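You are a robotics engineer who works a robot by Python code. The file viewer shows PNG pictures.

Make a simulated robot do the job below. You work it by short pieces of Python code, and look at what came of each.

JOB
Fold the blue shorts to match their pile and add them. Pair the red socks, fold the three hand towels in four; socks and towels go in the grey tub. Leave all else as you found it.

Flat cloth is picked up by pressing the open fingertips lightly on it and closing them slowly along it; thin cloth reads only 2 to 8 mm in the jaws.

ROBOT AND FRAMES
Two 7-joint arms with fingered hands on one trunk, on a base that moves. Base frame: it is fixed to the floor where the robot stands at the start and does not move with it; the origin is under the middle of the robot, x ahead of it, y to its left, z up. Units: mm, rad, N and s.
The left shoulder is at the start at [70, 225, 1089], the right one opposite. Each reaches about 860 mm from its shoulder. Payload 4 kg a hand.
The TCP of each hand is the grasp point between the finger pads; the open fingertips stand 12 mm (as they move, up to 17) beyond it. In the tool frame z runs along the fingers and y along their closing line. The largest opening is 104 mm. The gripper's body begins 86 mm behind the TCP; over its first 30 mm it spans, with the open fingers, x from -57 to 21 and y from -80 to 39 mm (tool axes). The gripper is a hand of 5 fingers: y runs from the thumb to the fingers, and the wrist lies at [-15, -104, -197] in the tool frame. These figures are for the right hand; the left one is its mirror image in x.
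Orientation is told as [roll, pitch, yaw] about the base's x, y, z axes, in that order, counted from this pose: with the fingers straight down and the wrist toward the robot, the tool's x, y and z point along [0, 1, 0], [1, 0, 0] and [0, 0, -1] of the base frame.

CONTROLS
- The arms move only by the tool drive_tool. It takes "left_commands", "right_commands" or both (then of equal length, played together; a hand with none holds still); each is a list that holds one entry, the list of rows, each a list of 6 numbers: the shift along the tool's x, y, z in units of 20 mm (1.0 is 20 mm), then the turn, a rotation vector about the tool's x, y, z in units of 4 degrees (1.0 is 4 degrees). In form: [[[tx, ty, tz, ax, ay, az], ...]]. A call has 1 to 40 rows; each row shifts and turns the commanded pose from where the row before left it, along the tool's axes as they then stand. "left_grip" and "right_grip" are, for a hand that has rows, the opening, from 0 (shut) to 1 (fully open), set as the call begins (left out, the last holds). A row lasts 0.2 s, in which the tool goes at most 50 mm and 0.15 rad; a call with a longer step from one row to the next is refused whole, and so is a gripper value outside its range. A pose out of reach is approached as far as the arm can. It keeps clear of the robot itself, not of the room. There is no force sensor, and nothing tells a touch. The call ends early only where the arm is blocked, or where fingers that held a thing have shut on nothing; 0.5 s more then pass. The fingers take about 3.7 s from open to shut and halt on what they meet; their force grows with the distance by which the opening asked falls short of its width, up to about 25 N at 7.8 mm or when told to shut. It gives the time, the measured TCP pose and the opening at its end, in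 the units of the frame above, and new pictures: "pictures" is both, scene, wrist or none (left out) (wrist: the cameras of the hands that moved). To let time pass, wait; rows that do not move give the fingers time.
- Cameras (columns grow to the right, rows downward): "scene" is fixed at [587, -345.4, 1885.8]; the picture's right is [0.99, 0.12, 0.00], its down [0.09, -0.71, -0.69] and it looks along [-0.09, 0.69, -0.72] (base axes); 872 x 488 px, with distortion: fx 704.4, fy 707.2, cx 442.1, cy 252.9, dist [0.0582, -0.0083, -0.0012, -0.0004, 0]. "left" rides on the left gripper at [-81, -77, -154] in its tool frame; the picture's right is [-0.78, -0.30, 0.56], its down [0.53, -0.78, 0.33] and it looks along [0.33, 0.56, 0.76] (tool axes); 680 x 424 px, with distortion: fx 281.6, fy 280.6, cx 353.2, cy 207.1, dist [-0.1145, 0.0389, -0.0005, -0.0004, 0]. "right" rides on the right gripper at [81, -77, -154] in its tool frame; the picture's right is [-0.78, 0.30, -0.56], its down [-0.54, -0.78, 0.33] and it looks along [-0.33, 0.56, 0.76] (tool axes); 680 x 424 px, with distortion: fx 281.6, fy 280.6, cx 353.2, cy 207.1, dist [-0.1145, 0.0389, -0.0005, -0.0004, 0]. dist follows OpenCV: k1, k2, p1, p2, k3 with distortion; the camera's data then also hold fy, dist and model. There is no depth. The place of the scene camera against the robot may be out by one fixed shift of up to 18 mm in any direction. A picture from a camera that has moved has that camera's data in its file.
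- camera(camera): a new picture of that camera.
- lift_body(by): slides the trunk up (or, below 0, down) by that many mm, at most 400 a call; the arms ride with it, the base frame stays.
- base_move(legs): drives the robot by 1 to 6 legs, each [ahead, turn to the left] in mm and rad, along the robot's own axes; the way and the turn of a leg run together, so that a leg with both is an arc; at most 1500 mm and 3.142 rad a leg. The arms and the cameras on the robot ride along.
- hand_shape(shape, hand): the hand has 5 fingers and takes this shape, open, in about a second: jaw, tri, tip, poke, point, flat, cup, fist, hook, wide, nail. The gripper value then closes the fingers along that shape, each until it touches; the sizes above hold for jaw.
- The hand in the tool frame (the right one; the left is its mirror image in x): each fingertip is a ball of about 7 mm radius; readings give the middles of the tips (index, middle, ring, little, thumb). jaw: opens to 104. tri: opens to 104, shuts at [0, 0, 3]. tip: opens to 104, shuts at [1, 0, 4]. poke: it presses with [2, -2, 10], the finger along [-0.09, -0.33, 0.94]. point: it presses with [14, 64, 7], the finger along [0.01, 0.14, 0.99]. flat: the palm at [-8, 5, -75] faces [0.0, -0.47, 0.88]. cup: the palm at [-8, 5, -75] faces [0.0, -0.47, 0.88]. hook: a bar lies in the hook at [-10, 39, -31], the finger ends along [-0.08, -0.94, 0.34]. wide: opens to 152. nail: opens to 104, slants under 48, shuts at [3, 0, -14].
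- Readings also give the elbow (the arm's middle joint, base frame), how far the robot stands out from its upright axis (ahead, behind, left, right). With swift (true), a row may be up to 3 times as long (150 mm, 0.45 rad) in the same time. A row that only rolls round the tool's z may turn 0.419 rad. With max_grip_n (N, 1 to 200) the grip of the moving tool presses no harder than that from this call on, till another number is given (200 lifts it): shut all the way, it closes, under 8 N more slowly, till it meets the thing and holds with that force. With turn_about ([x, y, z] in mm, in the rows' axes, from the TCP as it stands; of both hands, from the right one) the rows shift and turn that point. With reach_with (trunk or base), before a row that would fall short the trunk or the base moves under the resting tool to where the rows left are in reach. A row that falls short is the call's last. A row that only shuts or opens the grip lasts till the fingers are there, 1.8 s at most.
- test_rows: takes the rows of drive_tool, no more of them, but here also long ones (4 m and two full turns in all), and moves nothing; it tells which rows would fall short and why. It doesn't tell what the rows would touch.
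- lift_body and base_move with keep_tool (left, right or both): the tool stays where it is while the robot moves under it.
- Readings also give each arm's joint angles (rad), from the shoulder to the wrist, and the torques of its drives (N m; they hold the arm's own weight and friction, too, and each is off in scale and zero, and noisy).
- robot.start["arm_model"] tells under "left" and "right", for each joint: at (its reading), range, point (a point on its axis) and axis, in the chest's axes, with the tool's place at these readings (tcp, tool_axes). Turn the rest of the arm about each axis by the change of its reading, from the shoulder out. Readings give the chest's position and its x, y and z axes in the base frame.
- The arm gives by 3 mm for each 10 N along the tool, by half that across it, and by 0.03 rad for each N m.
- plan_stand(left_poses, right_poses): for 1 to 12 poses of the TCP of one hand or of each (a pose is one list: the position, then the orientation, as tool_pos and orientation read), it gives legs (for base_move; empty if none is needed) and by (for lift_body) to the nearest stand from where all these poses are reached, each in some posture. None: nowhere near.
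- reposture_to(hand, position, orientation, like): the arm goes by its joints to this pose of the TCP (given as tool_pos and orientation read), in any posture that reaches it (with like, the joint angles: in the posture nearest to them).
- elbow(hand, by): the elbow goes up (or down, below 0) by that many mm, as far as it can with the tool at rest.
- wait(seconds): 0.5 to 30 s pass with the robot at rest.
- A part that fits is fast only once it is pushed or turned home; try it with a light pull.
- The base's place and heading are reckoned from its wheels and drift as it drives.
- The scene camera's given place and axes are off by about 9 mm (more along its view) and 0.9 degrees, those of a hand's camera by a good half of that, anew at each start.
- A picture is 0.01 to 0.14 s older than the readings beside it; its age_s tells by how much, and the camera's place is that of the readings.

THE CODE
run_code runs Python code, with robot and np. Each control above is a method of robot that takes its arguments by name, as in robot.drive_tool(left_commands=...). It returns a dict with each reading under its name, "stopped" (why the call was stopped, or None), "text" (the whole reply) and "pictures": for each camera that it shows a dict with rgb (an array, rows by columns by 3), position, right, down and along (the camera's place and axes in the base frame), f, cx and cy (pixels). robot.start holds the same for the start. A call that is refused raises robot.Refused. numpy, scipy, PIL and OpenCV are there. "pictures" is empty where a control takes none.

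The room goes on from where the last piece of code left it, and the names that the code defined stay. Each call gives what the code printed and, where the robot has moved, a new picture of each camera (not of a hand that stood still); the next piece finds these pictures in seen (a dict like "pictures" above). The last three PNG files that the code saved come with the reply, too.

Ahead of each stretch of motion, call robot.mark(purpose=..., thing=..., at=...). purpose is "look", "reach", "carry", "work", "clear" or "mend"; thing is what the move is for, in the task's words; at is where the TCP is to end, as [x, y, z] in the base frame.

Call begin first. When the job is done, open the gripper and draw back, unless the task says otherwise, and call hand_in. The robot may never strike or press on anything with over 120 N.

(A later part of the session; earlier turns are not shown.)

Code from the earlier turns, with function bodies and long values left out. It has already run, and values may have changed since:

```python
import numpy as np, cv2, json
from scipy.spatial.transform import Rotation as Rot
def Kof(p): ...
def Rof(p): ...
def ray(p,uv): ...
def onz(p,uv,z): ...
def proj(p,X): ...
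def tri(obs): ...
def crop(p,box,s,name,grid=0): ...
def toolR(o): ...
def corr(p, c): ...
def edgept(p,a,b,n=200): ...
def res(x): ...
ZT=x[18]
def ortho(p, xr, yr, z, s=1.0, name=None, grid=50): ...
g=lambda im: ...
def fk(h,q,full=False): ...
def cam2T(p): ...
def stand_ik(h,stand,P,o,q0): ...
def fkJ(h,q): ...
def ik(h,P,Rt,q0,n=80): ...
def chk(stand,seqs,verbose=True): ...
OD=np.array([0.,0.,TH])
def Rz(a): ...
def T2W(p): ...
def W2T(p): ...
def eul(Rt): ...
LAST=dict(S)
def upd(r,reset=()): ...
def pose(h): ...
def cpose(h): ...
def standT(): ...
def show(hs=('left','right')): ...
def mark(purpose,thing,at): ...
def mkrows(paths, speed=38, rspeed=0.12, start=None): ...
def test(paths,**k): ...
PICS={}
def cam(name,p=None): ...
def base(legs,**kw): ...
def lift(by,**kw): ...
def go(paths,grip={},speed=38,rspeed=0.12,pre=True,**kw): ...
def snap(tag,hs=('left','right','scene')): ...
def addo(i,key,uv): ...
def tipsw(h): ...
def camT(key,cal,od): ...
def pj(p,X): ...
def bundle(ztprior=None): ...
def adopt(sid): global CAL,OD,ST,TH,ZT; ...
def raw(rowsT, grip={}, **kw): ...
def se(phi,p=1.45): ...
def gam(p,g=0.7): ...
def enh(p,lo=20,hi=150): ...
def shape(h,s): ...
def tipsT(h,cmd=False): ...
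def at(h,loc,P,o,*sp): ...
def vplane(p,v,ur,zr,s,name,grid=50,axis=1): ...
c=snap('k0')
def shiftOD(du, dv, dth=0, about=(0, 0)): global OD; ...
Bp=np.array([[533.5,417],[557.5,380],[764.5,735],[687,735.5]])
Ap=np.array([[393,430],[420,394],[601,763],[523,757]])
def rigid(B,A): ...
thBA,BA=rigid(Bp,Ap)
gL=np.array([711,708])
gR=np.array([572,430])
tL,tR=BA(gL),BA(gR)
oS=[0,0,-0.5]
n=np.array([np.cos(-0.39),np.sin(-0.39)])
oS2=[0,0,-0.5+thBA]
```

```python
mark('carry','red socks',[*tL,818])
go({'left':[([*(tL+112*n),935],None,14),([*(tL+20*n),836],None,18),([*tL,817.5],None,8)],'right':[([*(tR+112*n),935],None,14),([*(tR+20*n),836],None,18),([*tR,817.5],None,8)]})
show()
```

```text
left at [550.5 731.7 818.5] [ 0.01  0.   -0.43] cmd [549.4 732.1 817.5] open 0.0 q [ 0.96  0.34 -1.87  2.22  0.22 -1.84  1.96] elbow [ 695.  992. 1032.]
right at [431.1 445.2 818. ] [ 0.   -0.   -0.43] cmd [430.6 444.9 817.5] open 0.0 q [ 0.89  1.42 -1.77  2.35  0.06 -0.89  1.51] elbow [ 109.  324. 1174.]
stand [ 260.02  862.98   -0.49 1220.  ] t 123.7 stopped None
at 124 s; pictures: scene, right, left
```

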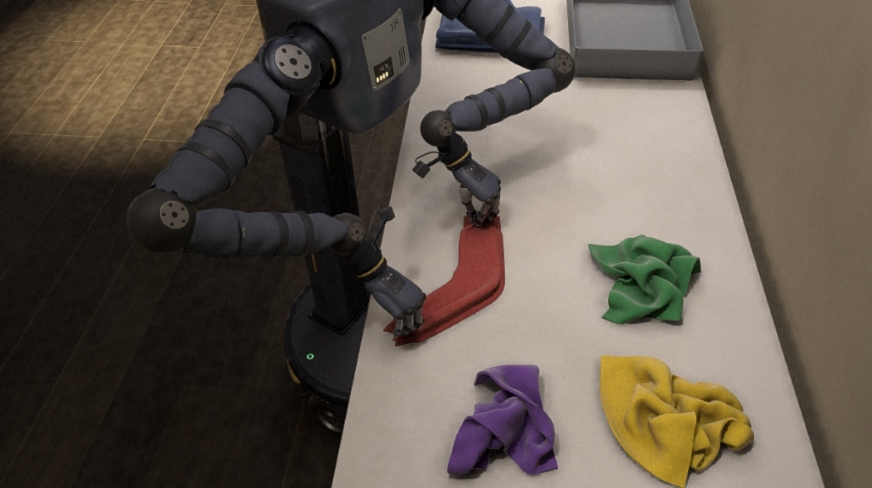

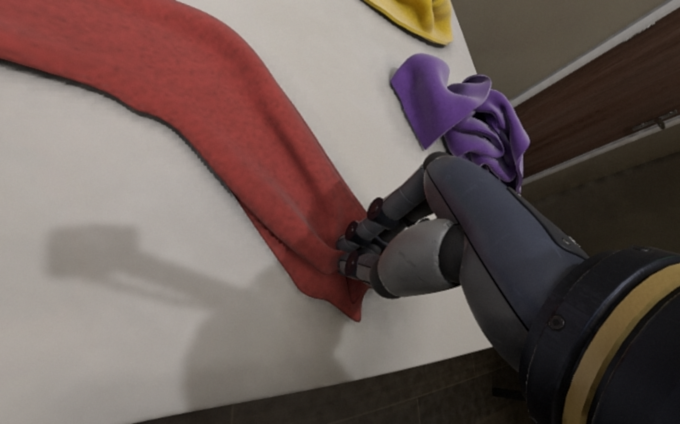

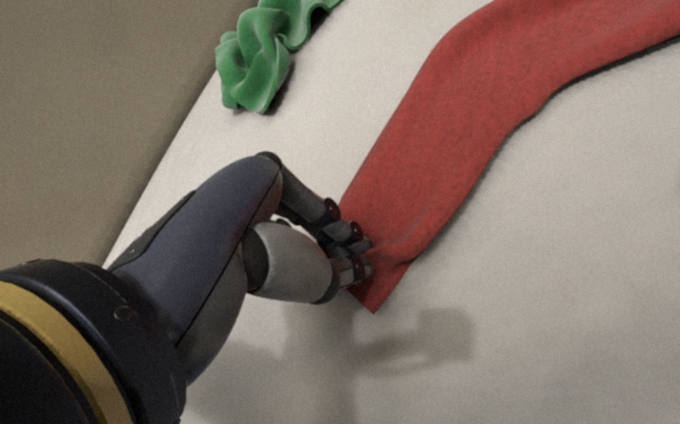

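```python
mark('clear','red socks',[600,640,900])
raw({'left':[[0,0,0]]*5+[[0,0,2]],'right':[[0,0,0]]*5+[[0,0,2]]},grip={'left':33,'right':33})
go({'left':[([555,725,850],None,15),([610,650,910],[0,0,-0.9],30)],'right':[([440,425,850],None,15),([520,300,960],[0,0,-0.3],30)]})
show()
c=snap('k1')
ortho(c['scene'],(340,760),(330,850),ZT+6,2.2,'a.png',25)
ortho(c['left'],(340,760),(330,850),ZT+6,2.2,'b.png',25)
ortho(c['right'],(340,760),(330,850),ZT+6,2.2,'c.png',25);
```

```text
left at [610.8 650.6 911. ] [ 0.  -0.  -0.9] cmd [610. 650. 910.] open 34.5 q [ 1.26  0.41 -1.68  2.16  0.56 -1.43  1.42] elbow [ 740.  992. 1123.]
right at [520.3 300.1 961.1] [-0.   0.  -0.3] cmd [520. 300. 960.] open 35.0 q [ 1.25  1.46 -1.42  2.    1.18 -0.83  0.48] elbow [ 110.  321. 1205.]
stand [ 260.02  862.98   -0.49 1220.  ] t 129.1 stopped None
at 129 s; pictures: scene, right, left, a.png, b.png, c.png
```

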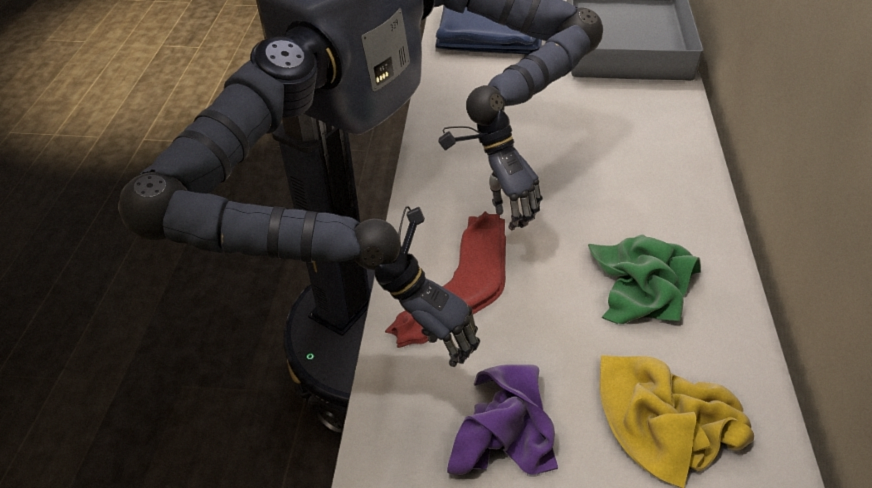

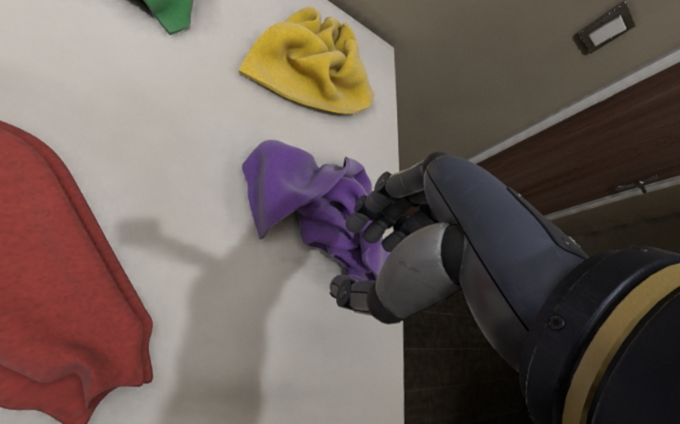

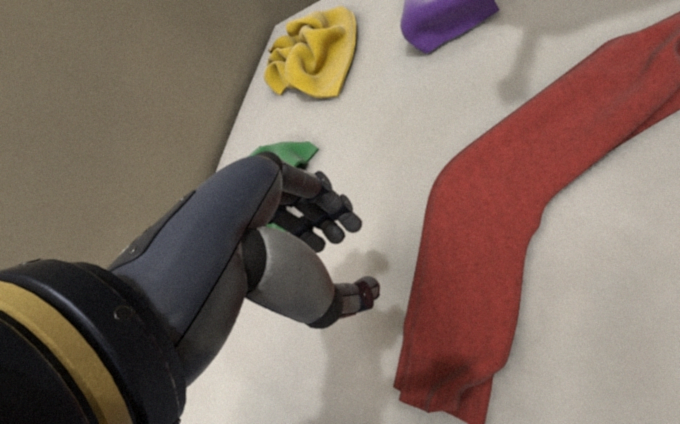

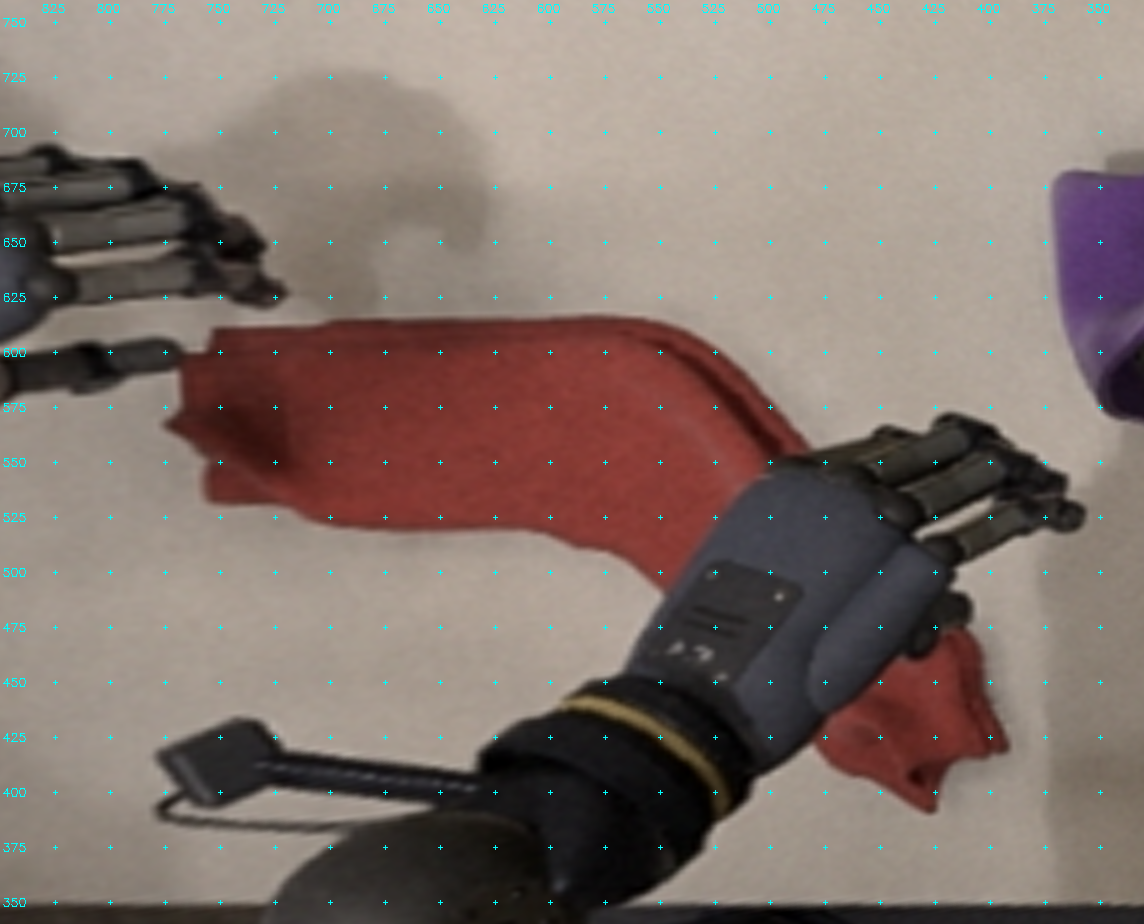

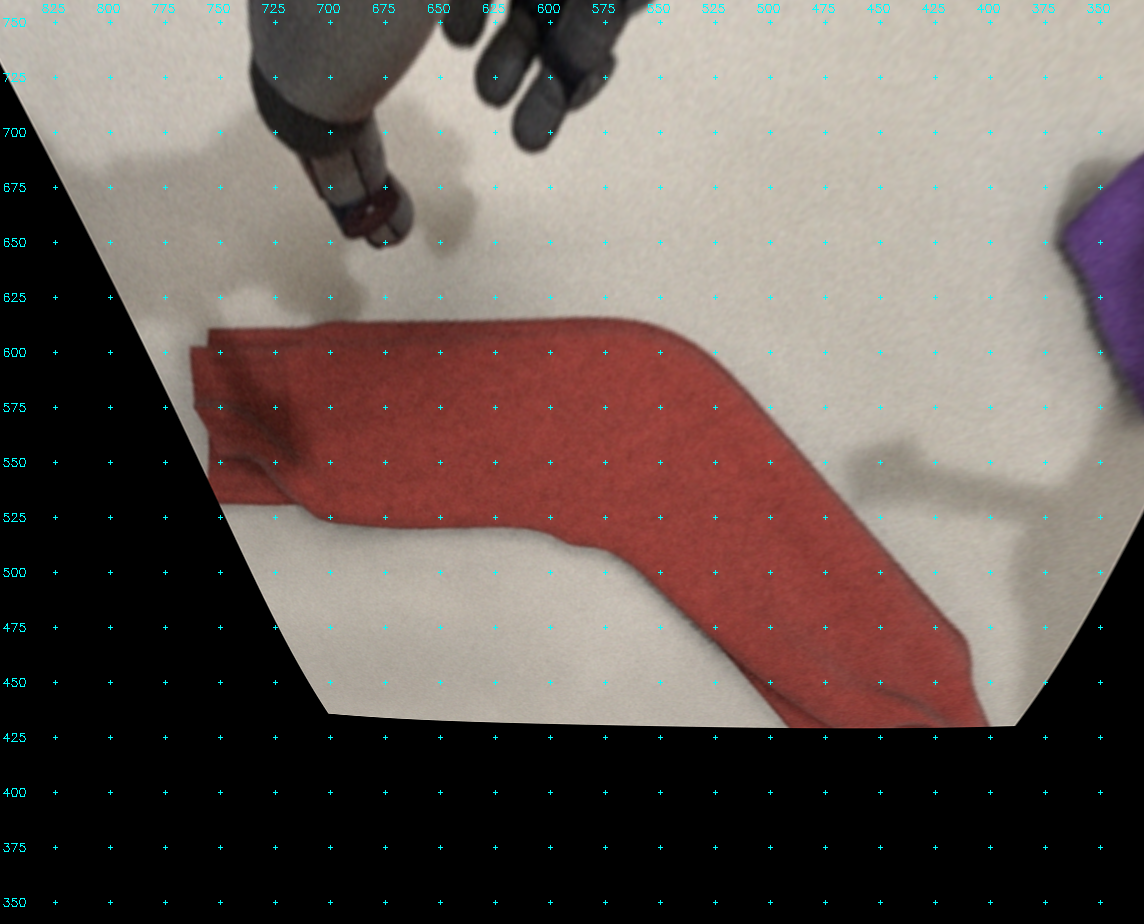

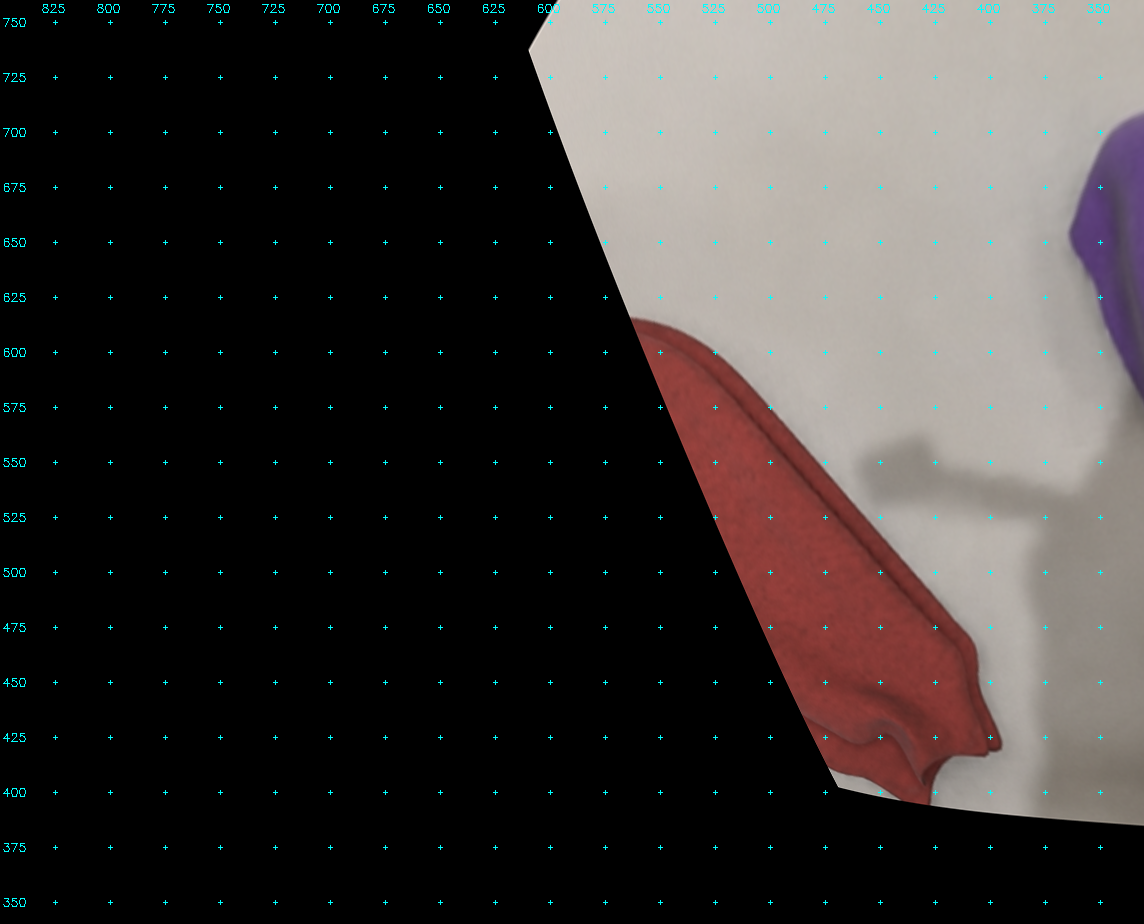

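```python
oK=[0,0,-1.97]
mark('reach','red socks',[557,559,812])
go({'left':[([565,570,865],[0,0,-1.85]),([557,559,828],oK,20),([557,559,812],None,7)]},grip={'left':54})
show(('left',))
mark('work','red socks',[600,680,1060])
raw({'left':[[0,0,0]]*10},grip={'left':0})
print(LAST['left_fingertips'])
go({'left':[([557,559,855],None,12),([565,580,980],None,28),([620,680,1060],[0,0,-1.6],32)]})
show(('left',)); print(LAST['left_fingertips'])
```

```text
left at [557.5 559.1 815.2] [ 0.   -0.   -1.97] cmd [557. 559. 812.] open 52.9 q [ 1.32  0.16 -1.94  1.61  1.21 -0.54  0.13] elbow [ 723.  914. 1133.]
stand [ 260.03  863.08   -0.49 1220.  ] t 132.1 stopped None
[[-5.6, 3.9, 4.0], [11.0, 4.0, 4.4], [27.6, 0.0, 0.6], [43.0, 1.9, -12.0], [0.5, -14.0, 4.4]]
left at [ 620.6  680.7 1060.7] [ 0.   0.  -1.6] cmd [ 620.  680. 1060.] open 0.0 q [ 1.82  0.67 -1.7   2.2   1.43 -0.9   0.52] elbow [ 748. 1075. 1284.]
stand [ 260.03  863.08   -0.49 1219.6 ] t 139.7 stopped None
[[-5.3, 2.5, 4.0], [13.2, 4.1, 4.2], [27.6, 0.0, 0.6], [43.0, 1.9, -12.0], [1.7, -12.8, 4.3]]
at 140 s; pictures: scene, left
```

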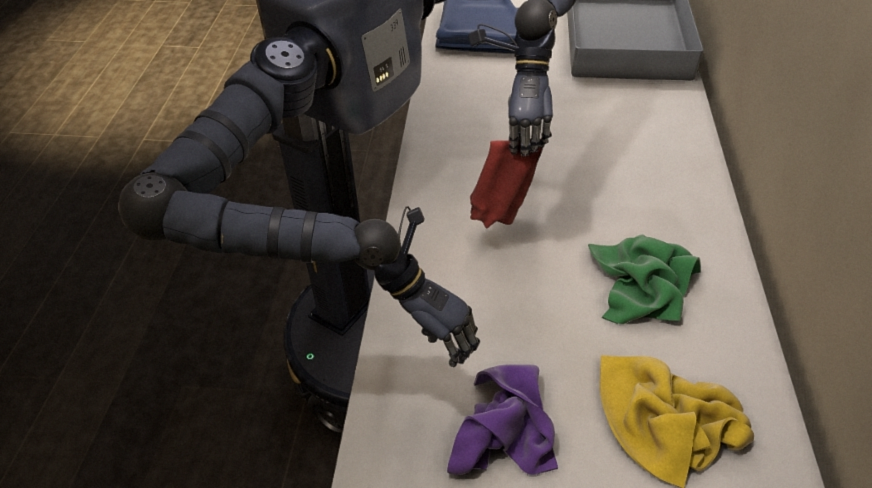

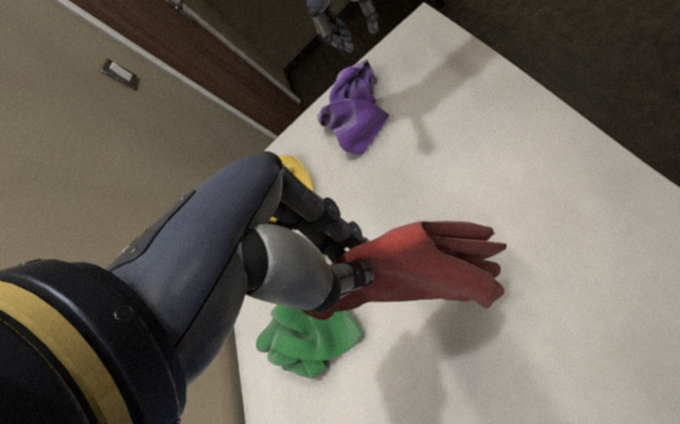

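```python
pth={'left':[([780,880,1110],[0,0,-0.7]),([870,1250,1125],[0,-.3,0.5]),([875,1540,1115],[0,-.7,1.25]),([872,1705,1045],[0,-.85,1.4],25),([870,1700,1003],[0,-.8,1.45],15),([863,1620,915],[0,-.6,1.5],20),([858,1545,845],[0,-.4,1.5],18),([858,1530,830],[0,-.35,1.5],8)]}
rows,tr=mkrows(pth,speed=40,rspeed=0.14); print(len(rows['left']))
# long rows for the dry test
def test2(paths,k=1,**kw):
    rows,tr=mkrows(paths,**kw); out={}
    for h,(P,Rm) in tr.items():
        N=len(P)-1; idx=np.unique(np.round(np.linspace(0,N,min(N,40)+1)).astype(int))
        out[h+'_commands']=[[[float(z) for z in np.r_[Rm[i].T@(P[j]-P[i])/20,Rot.from_matrix(Rm[i].T@Rm[j]).as_rotvec()/np.radians(4)]] for i,j in zip(idx[:-1],idx[1:])]]
    t=robot.test_rows(**out)['text']; print(N,'rows:',' | '.join(l for l in t.split('\n') if 'fingertips' not in l)); return 'every row is in reach' in t
test2(pth,speed=40,rspeed=0.14)
print(onz(PICS['pile']['right'],(343,52),886),onz(PICS['d1']['right'],(337,36),886),onz(PICS['d1']['right'],(446,96),886),onz(PICS['h2']['right'],(325,1),886),onz(PICS['h2']['right'],(414,79),886),onz(PICS['h2']['right'],(386,186),886),onz(PICS['h2']['right'],(246,89),886))
```

```text
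49
49 rows: every row is in reach
[ 791.56 1788.55  886.  ] [ 788.83 1774.23  886.  ] [1112.11 1770.82  886.  ] [ 781.25 1769.82  886.  ] [1107.41 1776.24  886.  ] [1100.64 1342.61  886.  ] [ 779.24 1341.21  886.  ]
at 142 s; pictures: scene
```

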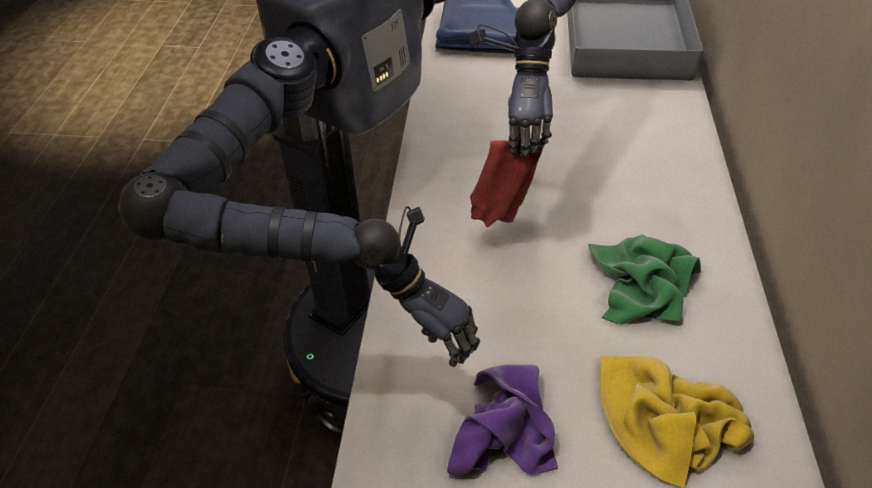

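```python
mark('carry','red socks',[862,1550,830])
go({'left':[([780,880,1110],[0,0,-0.7]),([870,1250,1125],[0,-.3,0.5]),([875,1560,1115],[0,-.7,1.25]),([872,1700,1065],[0,-.85,1.4],28)]},speed=44,rspeed=0.14)
show(('left',))
c=snap('k2',('left','scene'))
for dv in (20,30):
    pth={'left':[([872,1700+dv,1025],[0,-.85,1.42],15),([870,1695+dv,998],[0,-.8,1.45],15),([865,1620+dv,915],[0,-.6,1.5],20),([862,1545+dv,845],[0,-.4,1.5],18),([862,1530+dv,830],[0,-.35,1.5],8)]}
    test2(pth)
for X in([784,1337,886],[1107,1340,886],[784,1772,886],[1108,1773,886]): print(pj(c['left'],np.array(X,float)))
```

```text
left at [ 872.2 1700.6 1066.2] [-0.   -0.85  1.4 ] cmd [ 872. 1700. 1065.] open 0.0 q [ 1.98  1.7  -2.33  0.73  0.12 -0.92  1.86] elbow [ 564. 1332. 1197.]
stand [ 260.03  863.08   -0.49 1220.  ] t 149.0 stopped None
20 rows: every row is in reach
20 rows: left hand would fall short: row 4, 6 (row 4: joint 3 at its end (1 is at the shoulder); short by 6.0 mm and 0.0 rad; another posture of the arm reaches the last pose; with reach_with the robot looks for a place from which the rows are in reach)
[ 337.22 -583.06]
[-14.36  61.45]
[393.24 402.83]
[685.   236.08]
at 150 s; pictures: scene, left
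```

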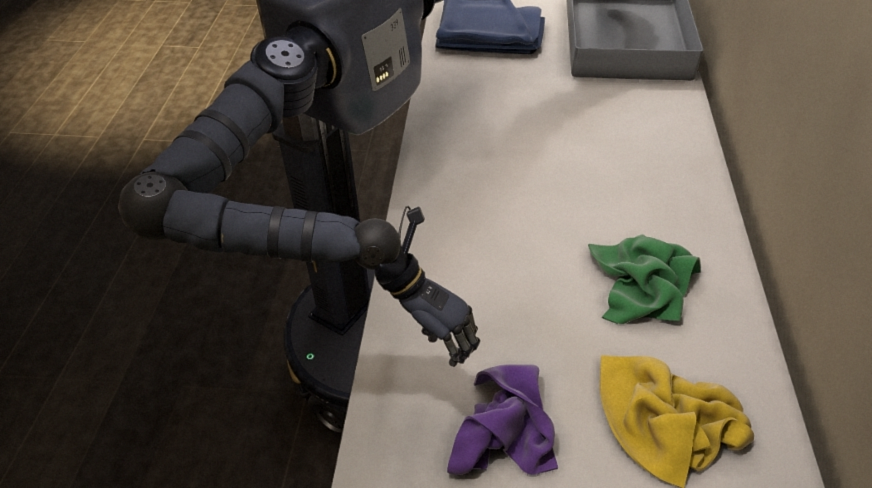

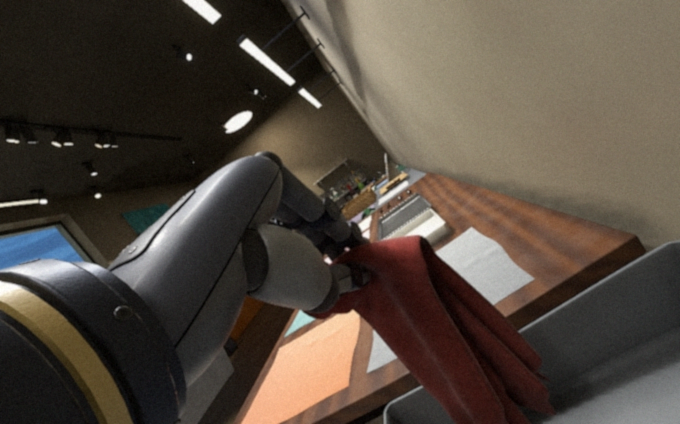

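```python
go({'left':[([872,1715,1025],[0,-.85,1.42],15),([870,1712,998],[0,-.8,1.45],15),([865,1638,915],[0,-.6,1.5],20),([862,1565,845],[0,-.4,1.5],18),([862,1548,829],[0,-.35,1.5],8)]})
show(('left',))
mark('clear','red socks',[860,1380,1000])
go({'left':[([862,1544,833],None,1.0),([862,1535,860],None,10),([865,1500,950],[0,-.25,1.3],30),([860,1400,1000],[0,-.1,0.9],35)]},grip={'left':40})
show(('left',))
c=snap('k3',('left','scene')); ortho(c['left'],(740,1150),(1300,1800),812,2,'a.png',50); crop(c['scene'],(550,0,720,90),7,'b.png')
```

```text
left at [ 862.6 1548.3  831.3] [-0.   -0.35  1.5 ] cmd [ 862. 1548.  829.] open 0.0 q [ 1.13  1.46 -2.12  0.93  0.91 -0.92  2.16] elbow [ 620. 1298. 1187.]
stand [ 260.03  863.08   -0.49 1219.6 ] t 154.4 stopped None
left at [ 860.3 1400.2 1002.1] [-0.  -0.1  0.9] cmd [ 860. 1400. 1000.] open 40.2 q [ 1.35  2.   -1.55  1.73  0.88 -1.12  1.36] elbow [ 469. 1358. 1246.]
stand [ 260.03  863.08   -0.49 1219.6 ] t 159.1 stopped None
at 159 s; pictures: scene, left, a.png, b.png
```

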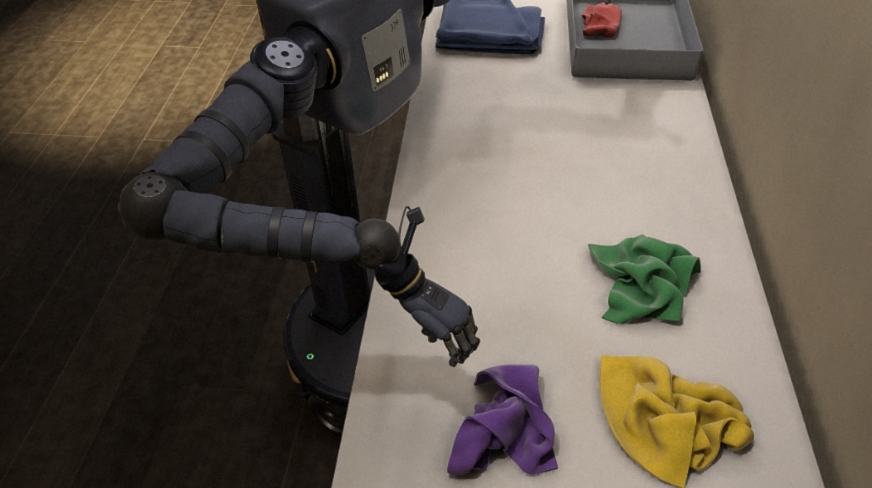

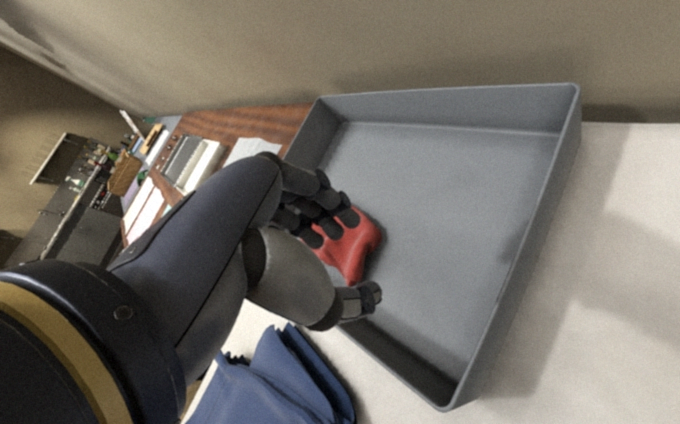

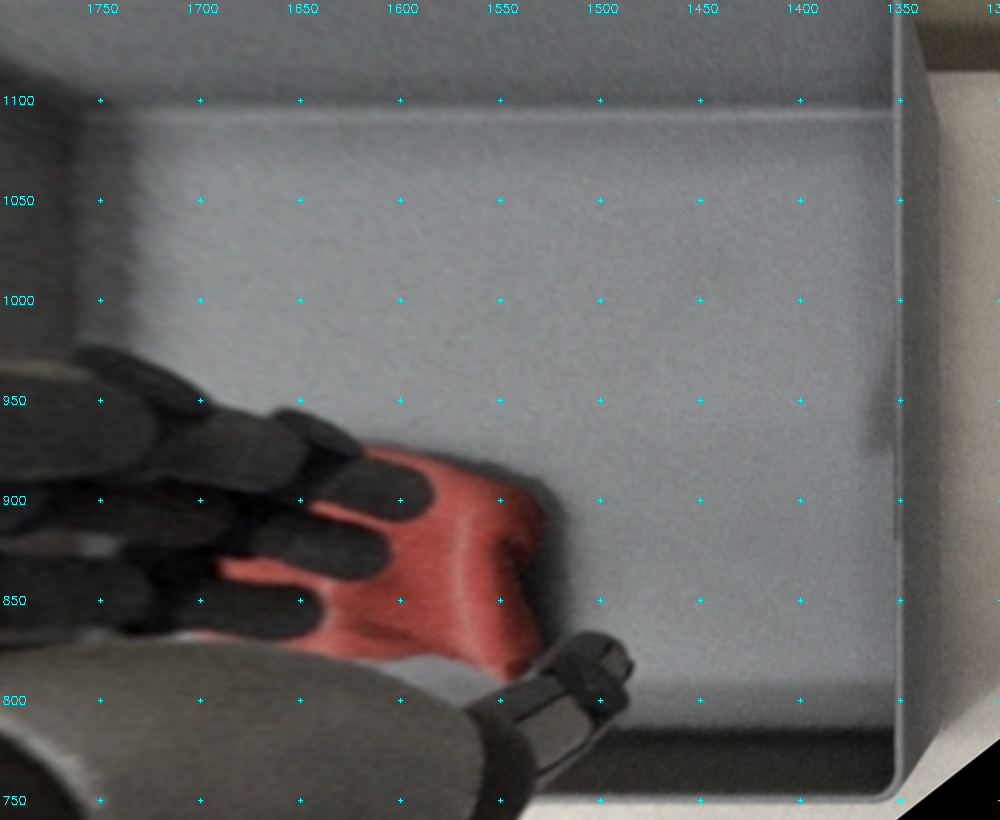

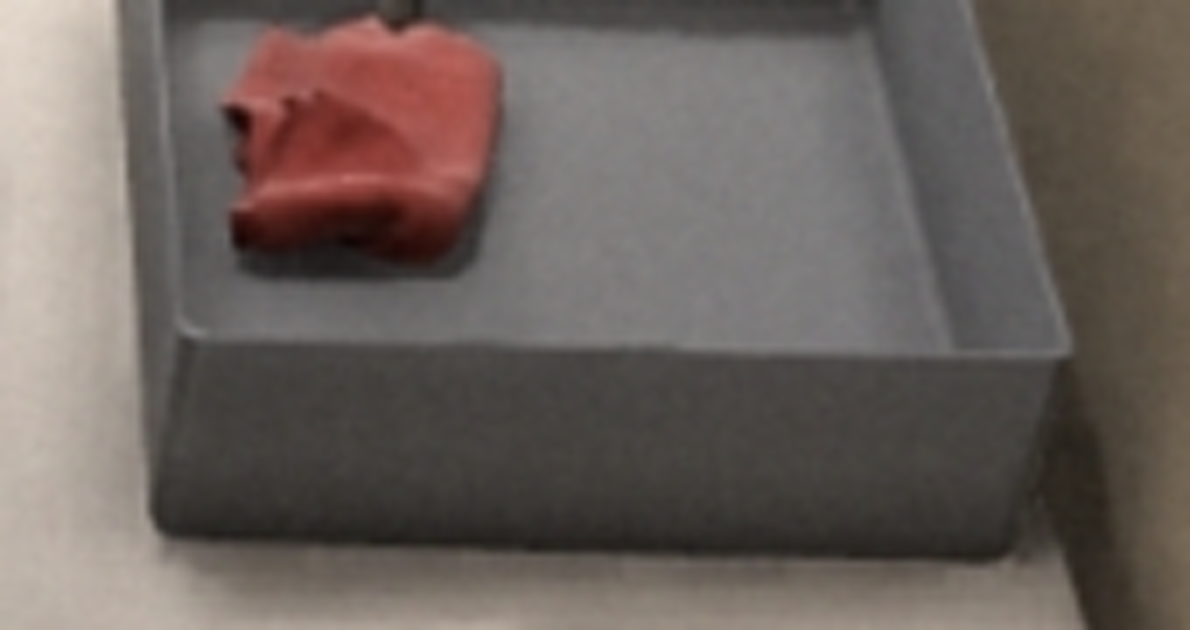

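```python
def avg(name,n=8):
    ps=[robot.camera(camera=name)['pictures'][name] for i in range(n)]; p=dict(ps[-1]); p['rgb']=np.mean([q['rgb'].astype(np.float32) for q in ps],0).round().astype(np.uint8); return cam(name,p)
s=avg('scene'); crop(enh(s,10,190),(570,0,640,50),18,'a.png'); ortho(enh(s,10,190),(760,1000),(1480,1780),818,3.5,'b.png',25)
crop(avg('left'),(170,180,420,424),5,'c.png')
```

```text
at 159 s; pictures: a.png, b.png, c.png
```

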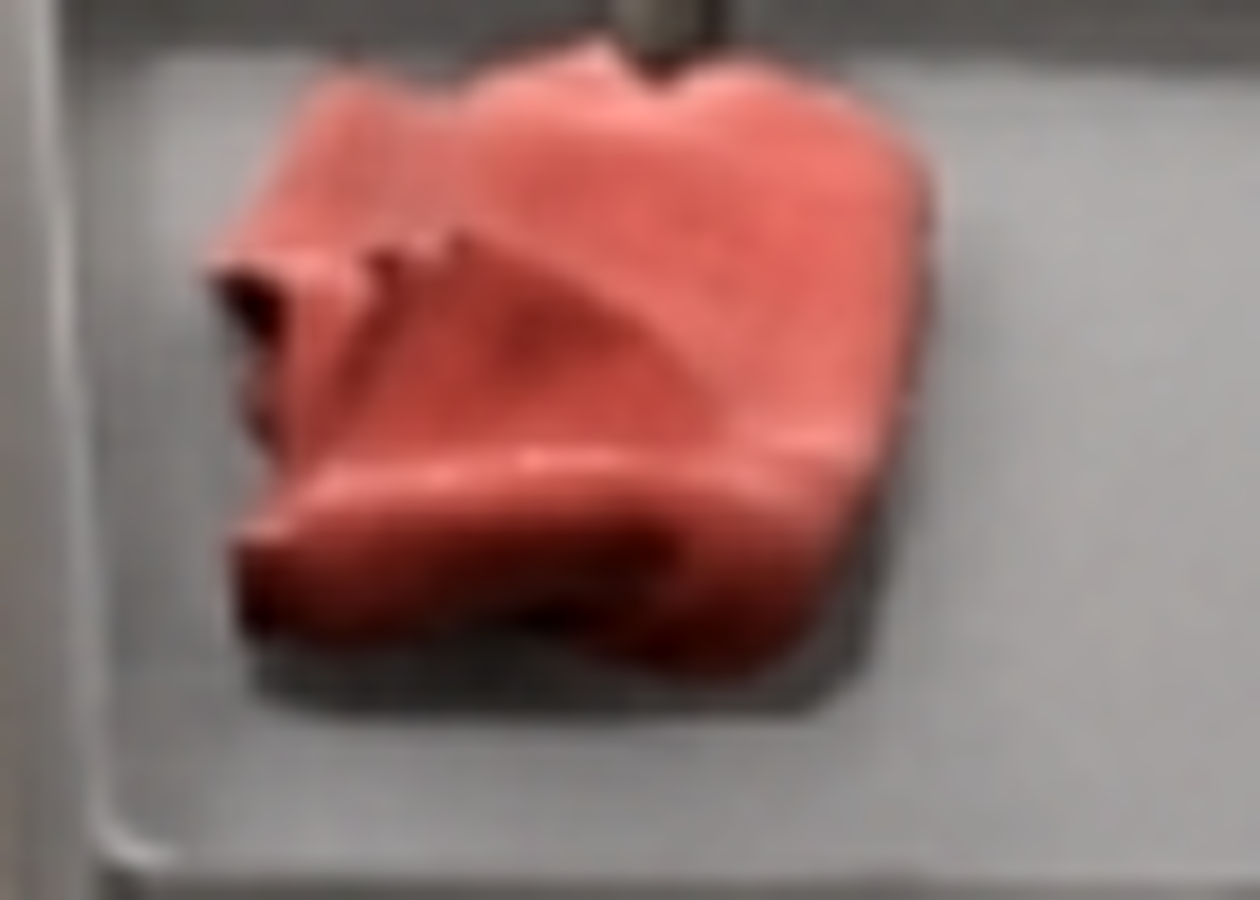

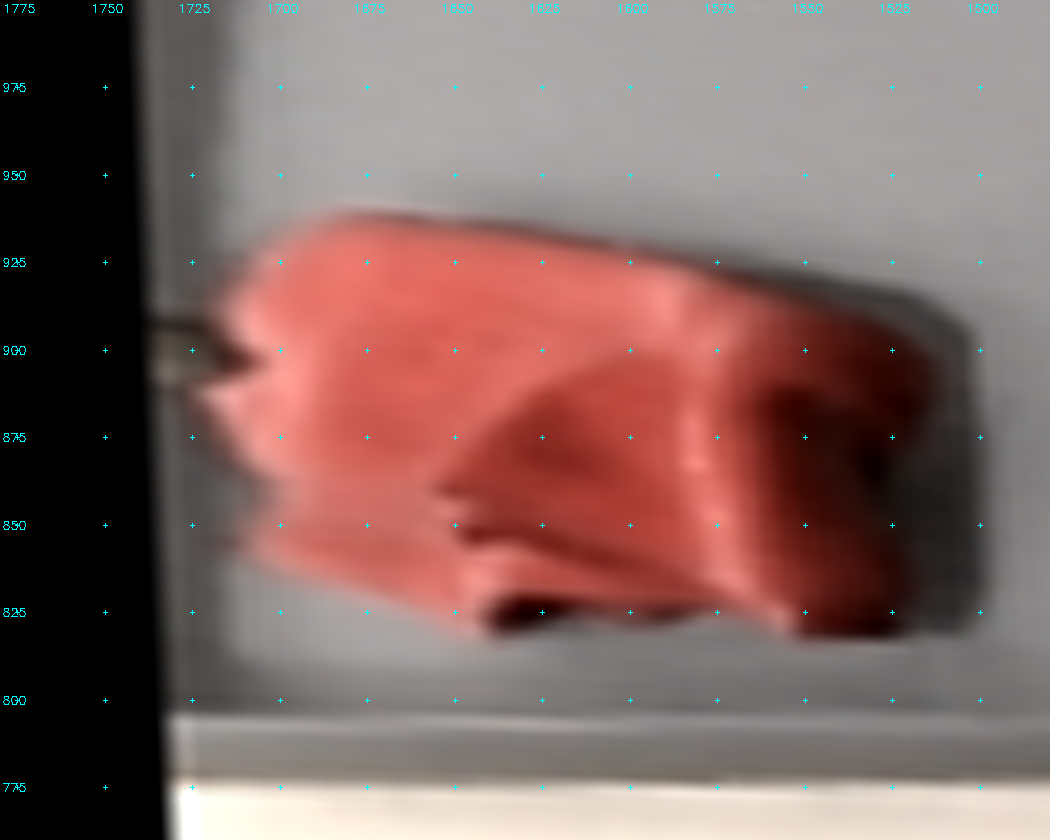

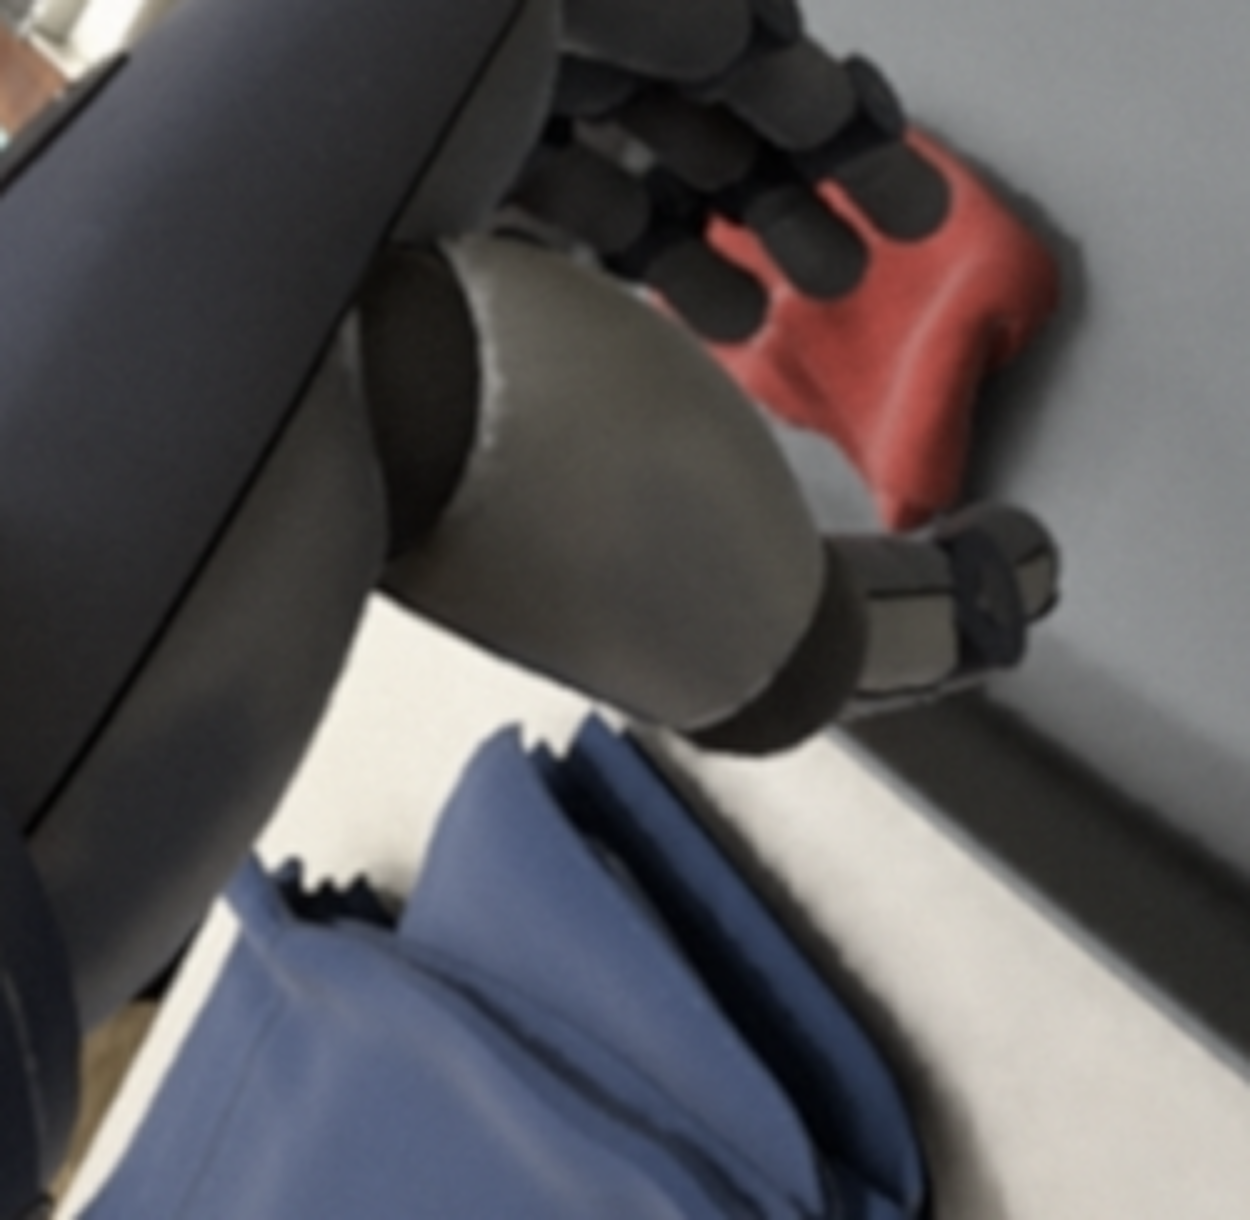

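```python
mark('reach','green hand towel',[805,668,815])
go({'left':[([820,1050,1000],[0,0,0.1]),([775,715,900],[0,0,-0.6])],'right':[([640,380,950],[0,0,0.0]),([790,475,900],[0,0,0.3])]},grip={'left':38,'right':38},speed=44,rspeed=0.14)
show()
c=snap('g0')
crop(c['right'],(60,0,460,340),3.5,'a.png',20); crop(c['left'],(220,0,620,340),3.5,'b.png',20); crop(enh(PICS['k3']['scene'],0,200),(575,220,715,335),10,'c.png',10)
```

```text
left at [776.7 715.  900.5] [ 0.   0.  -0.6] cmd [775. 715. 900.] open 38.6 q [ 1.27  0.71 -1.61  1.98  0.64 -1.24  1.32] elbow [ 743. 1090. 1141.]
right at [790.6 474.4 900.6] [-0.   0.   0.3] cmd [790. 475. 900.] open 38.4 q [ 1.31  0.54 -1.51  1.3   1.39 -0.79 -0.03] elbow [ 394.  367. 1143.]
stand [ 260.03  863.08   -0.49 1219.2 ] t 163.2 stopped None
at 163 s; pictures: scene, right, left, a.png, b.png, c.png
```

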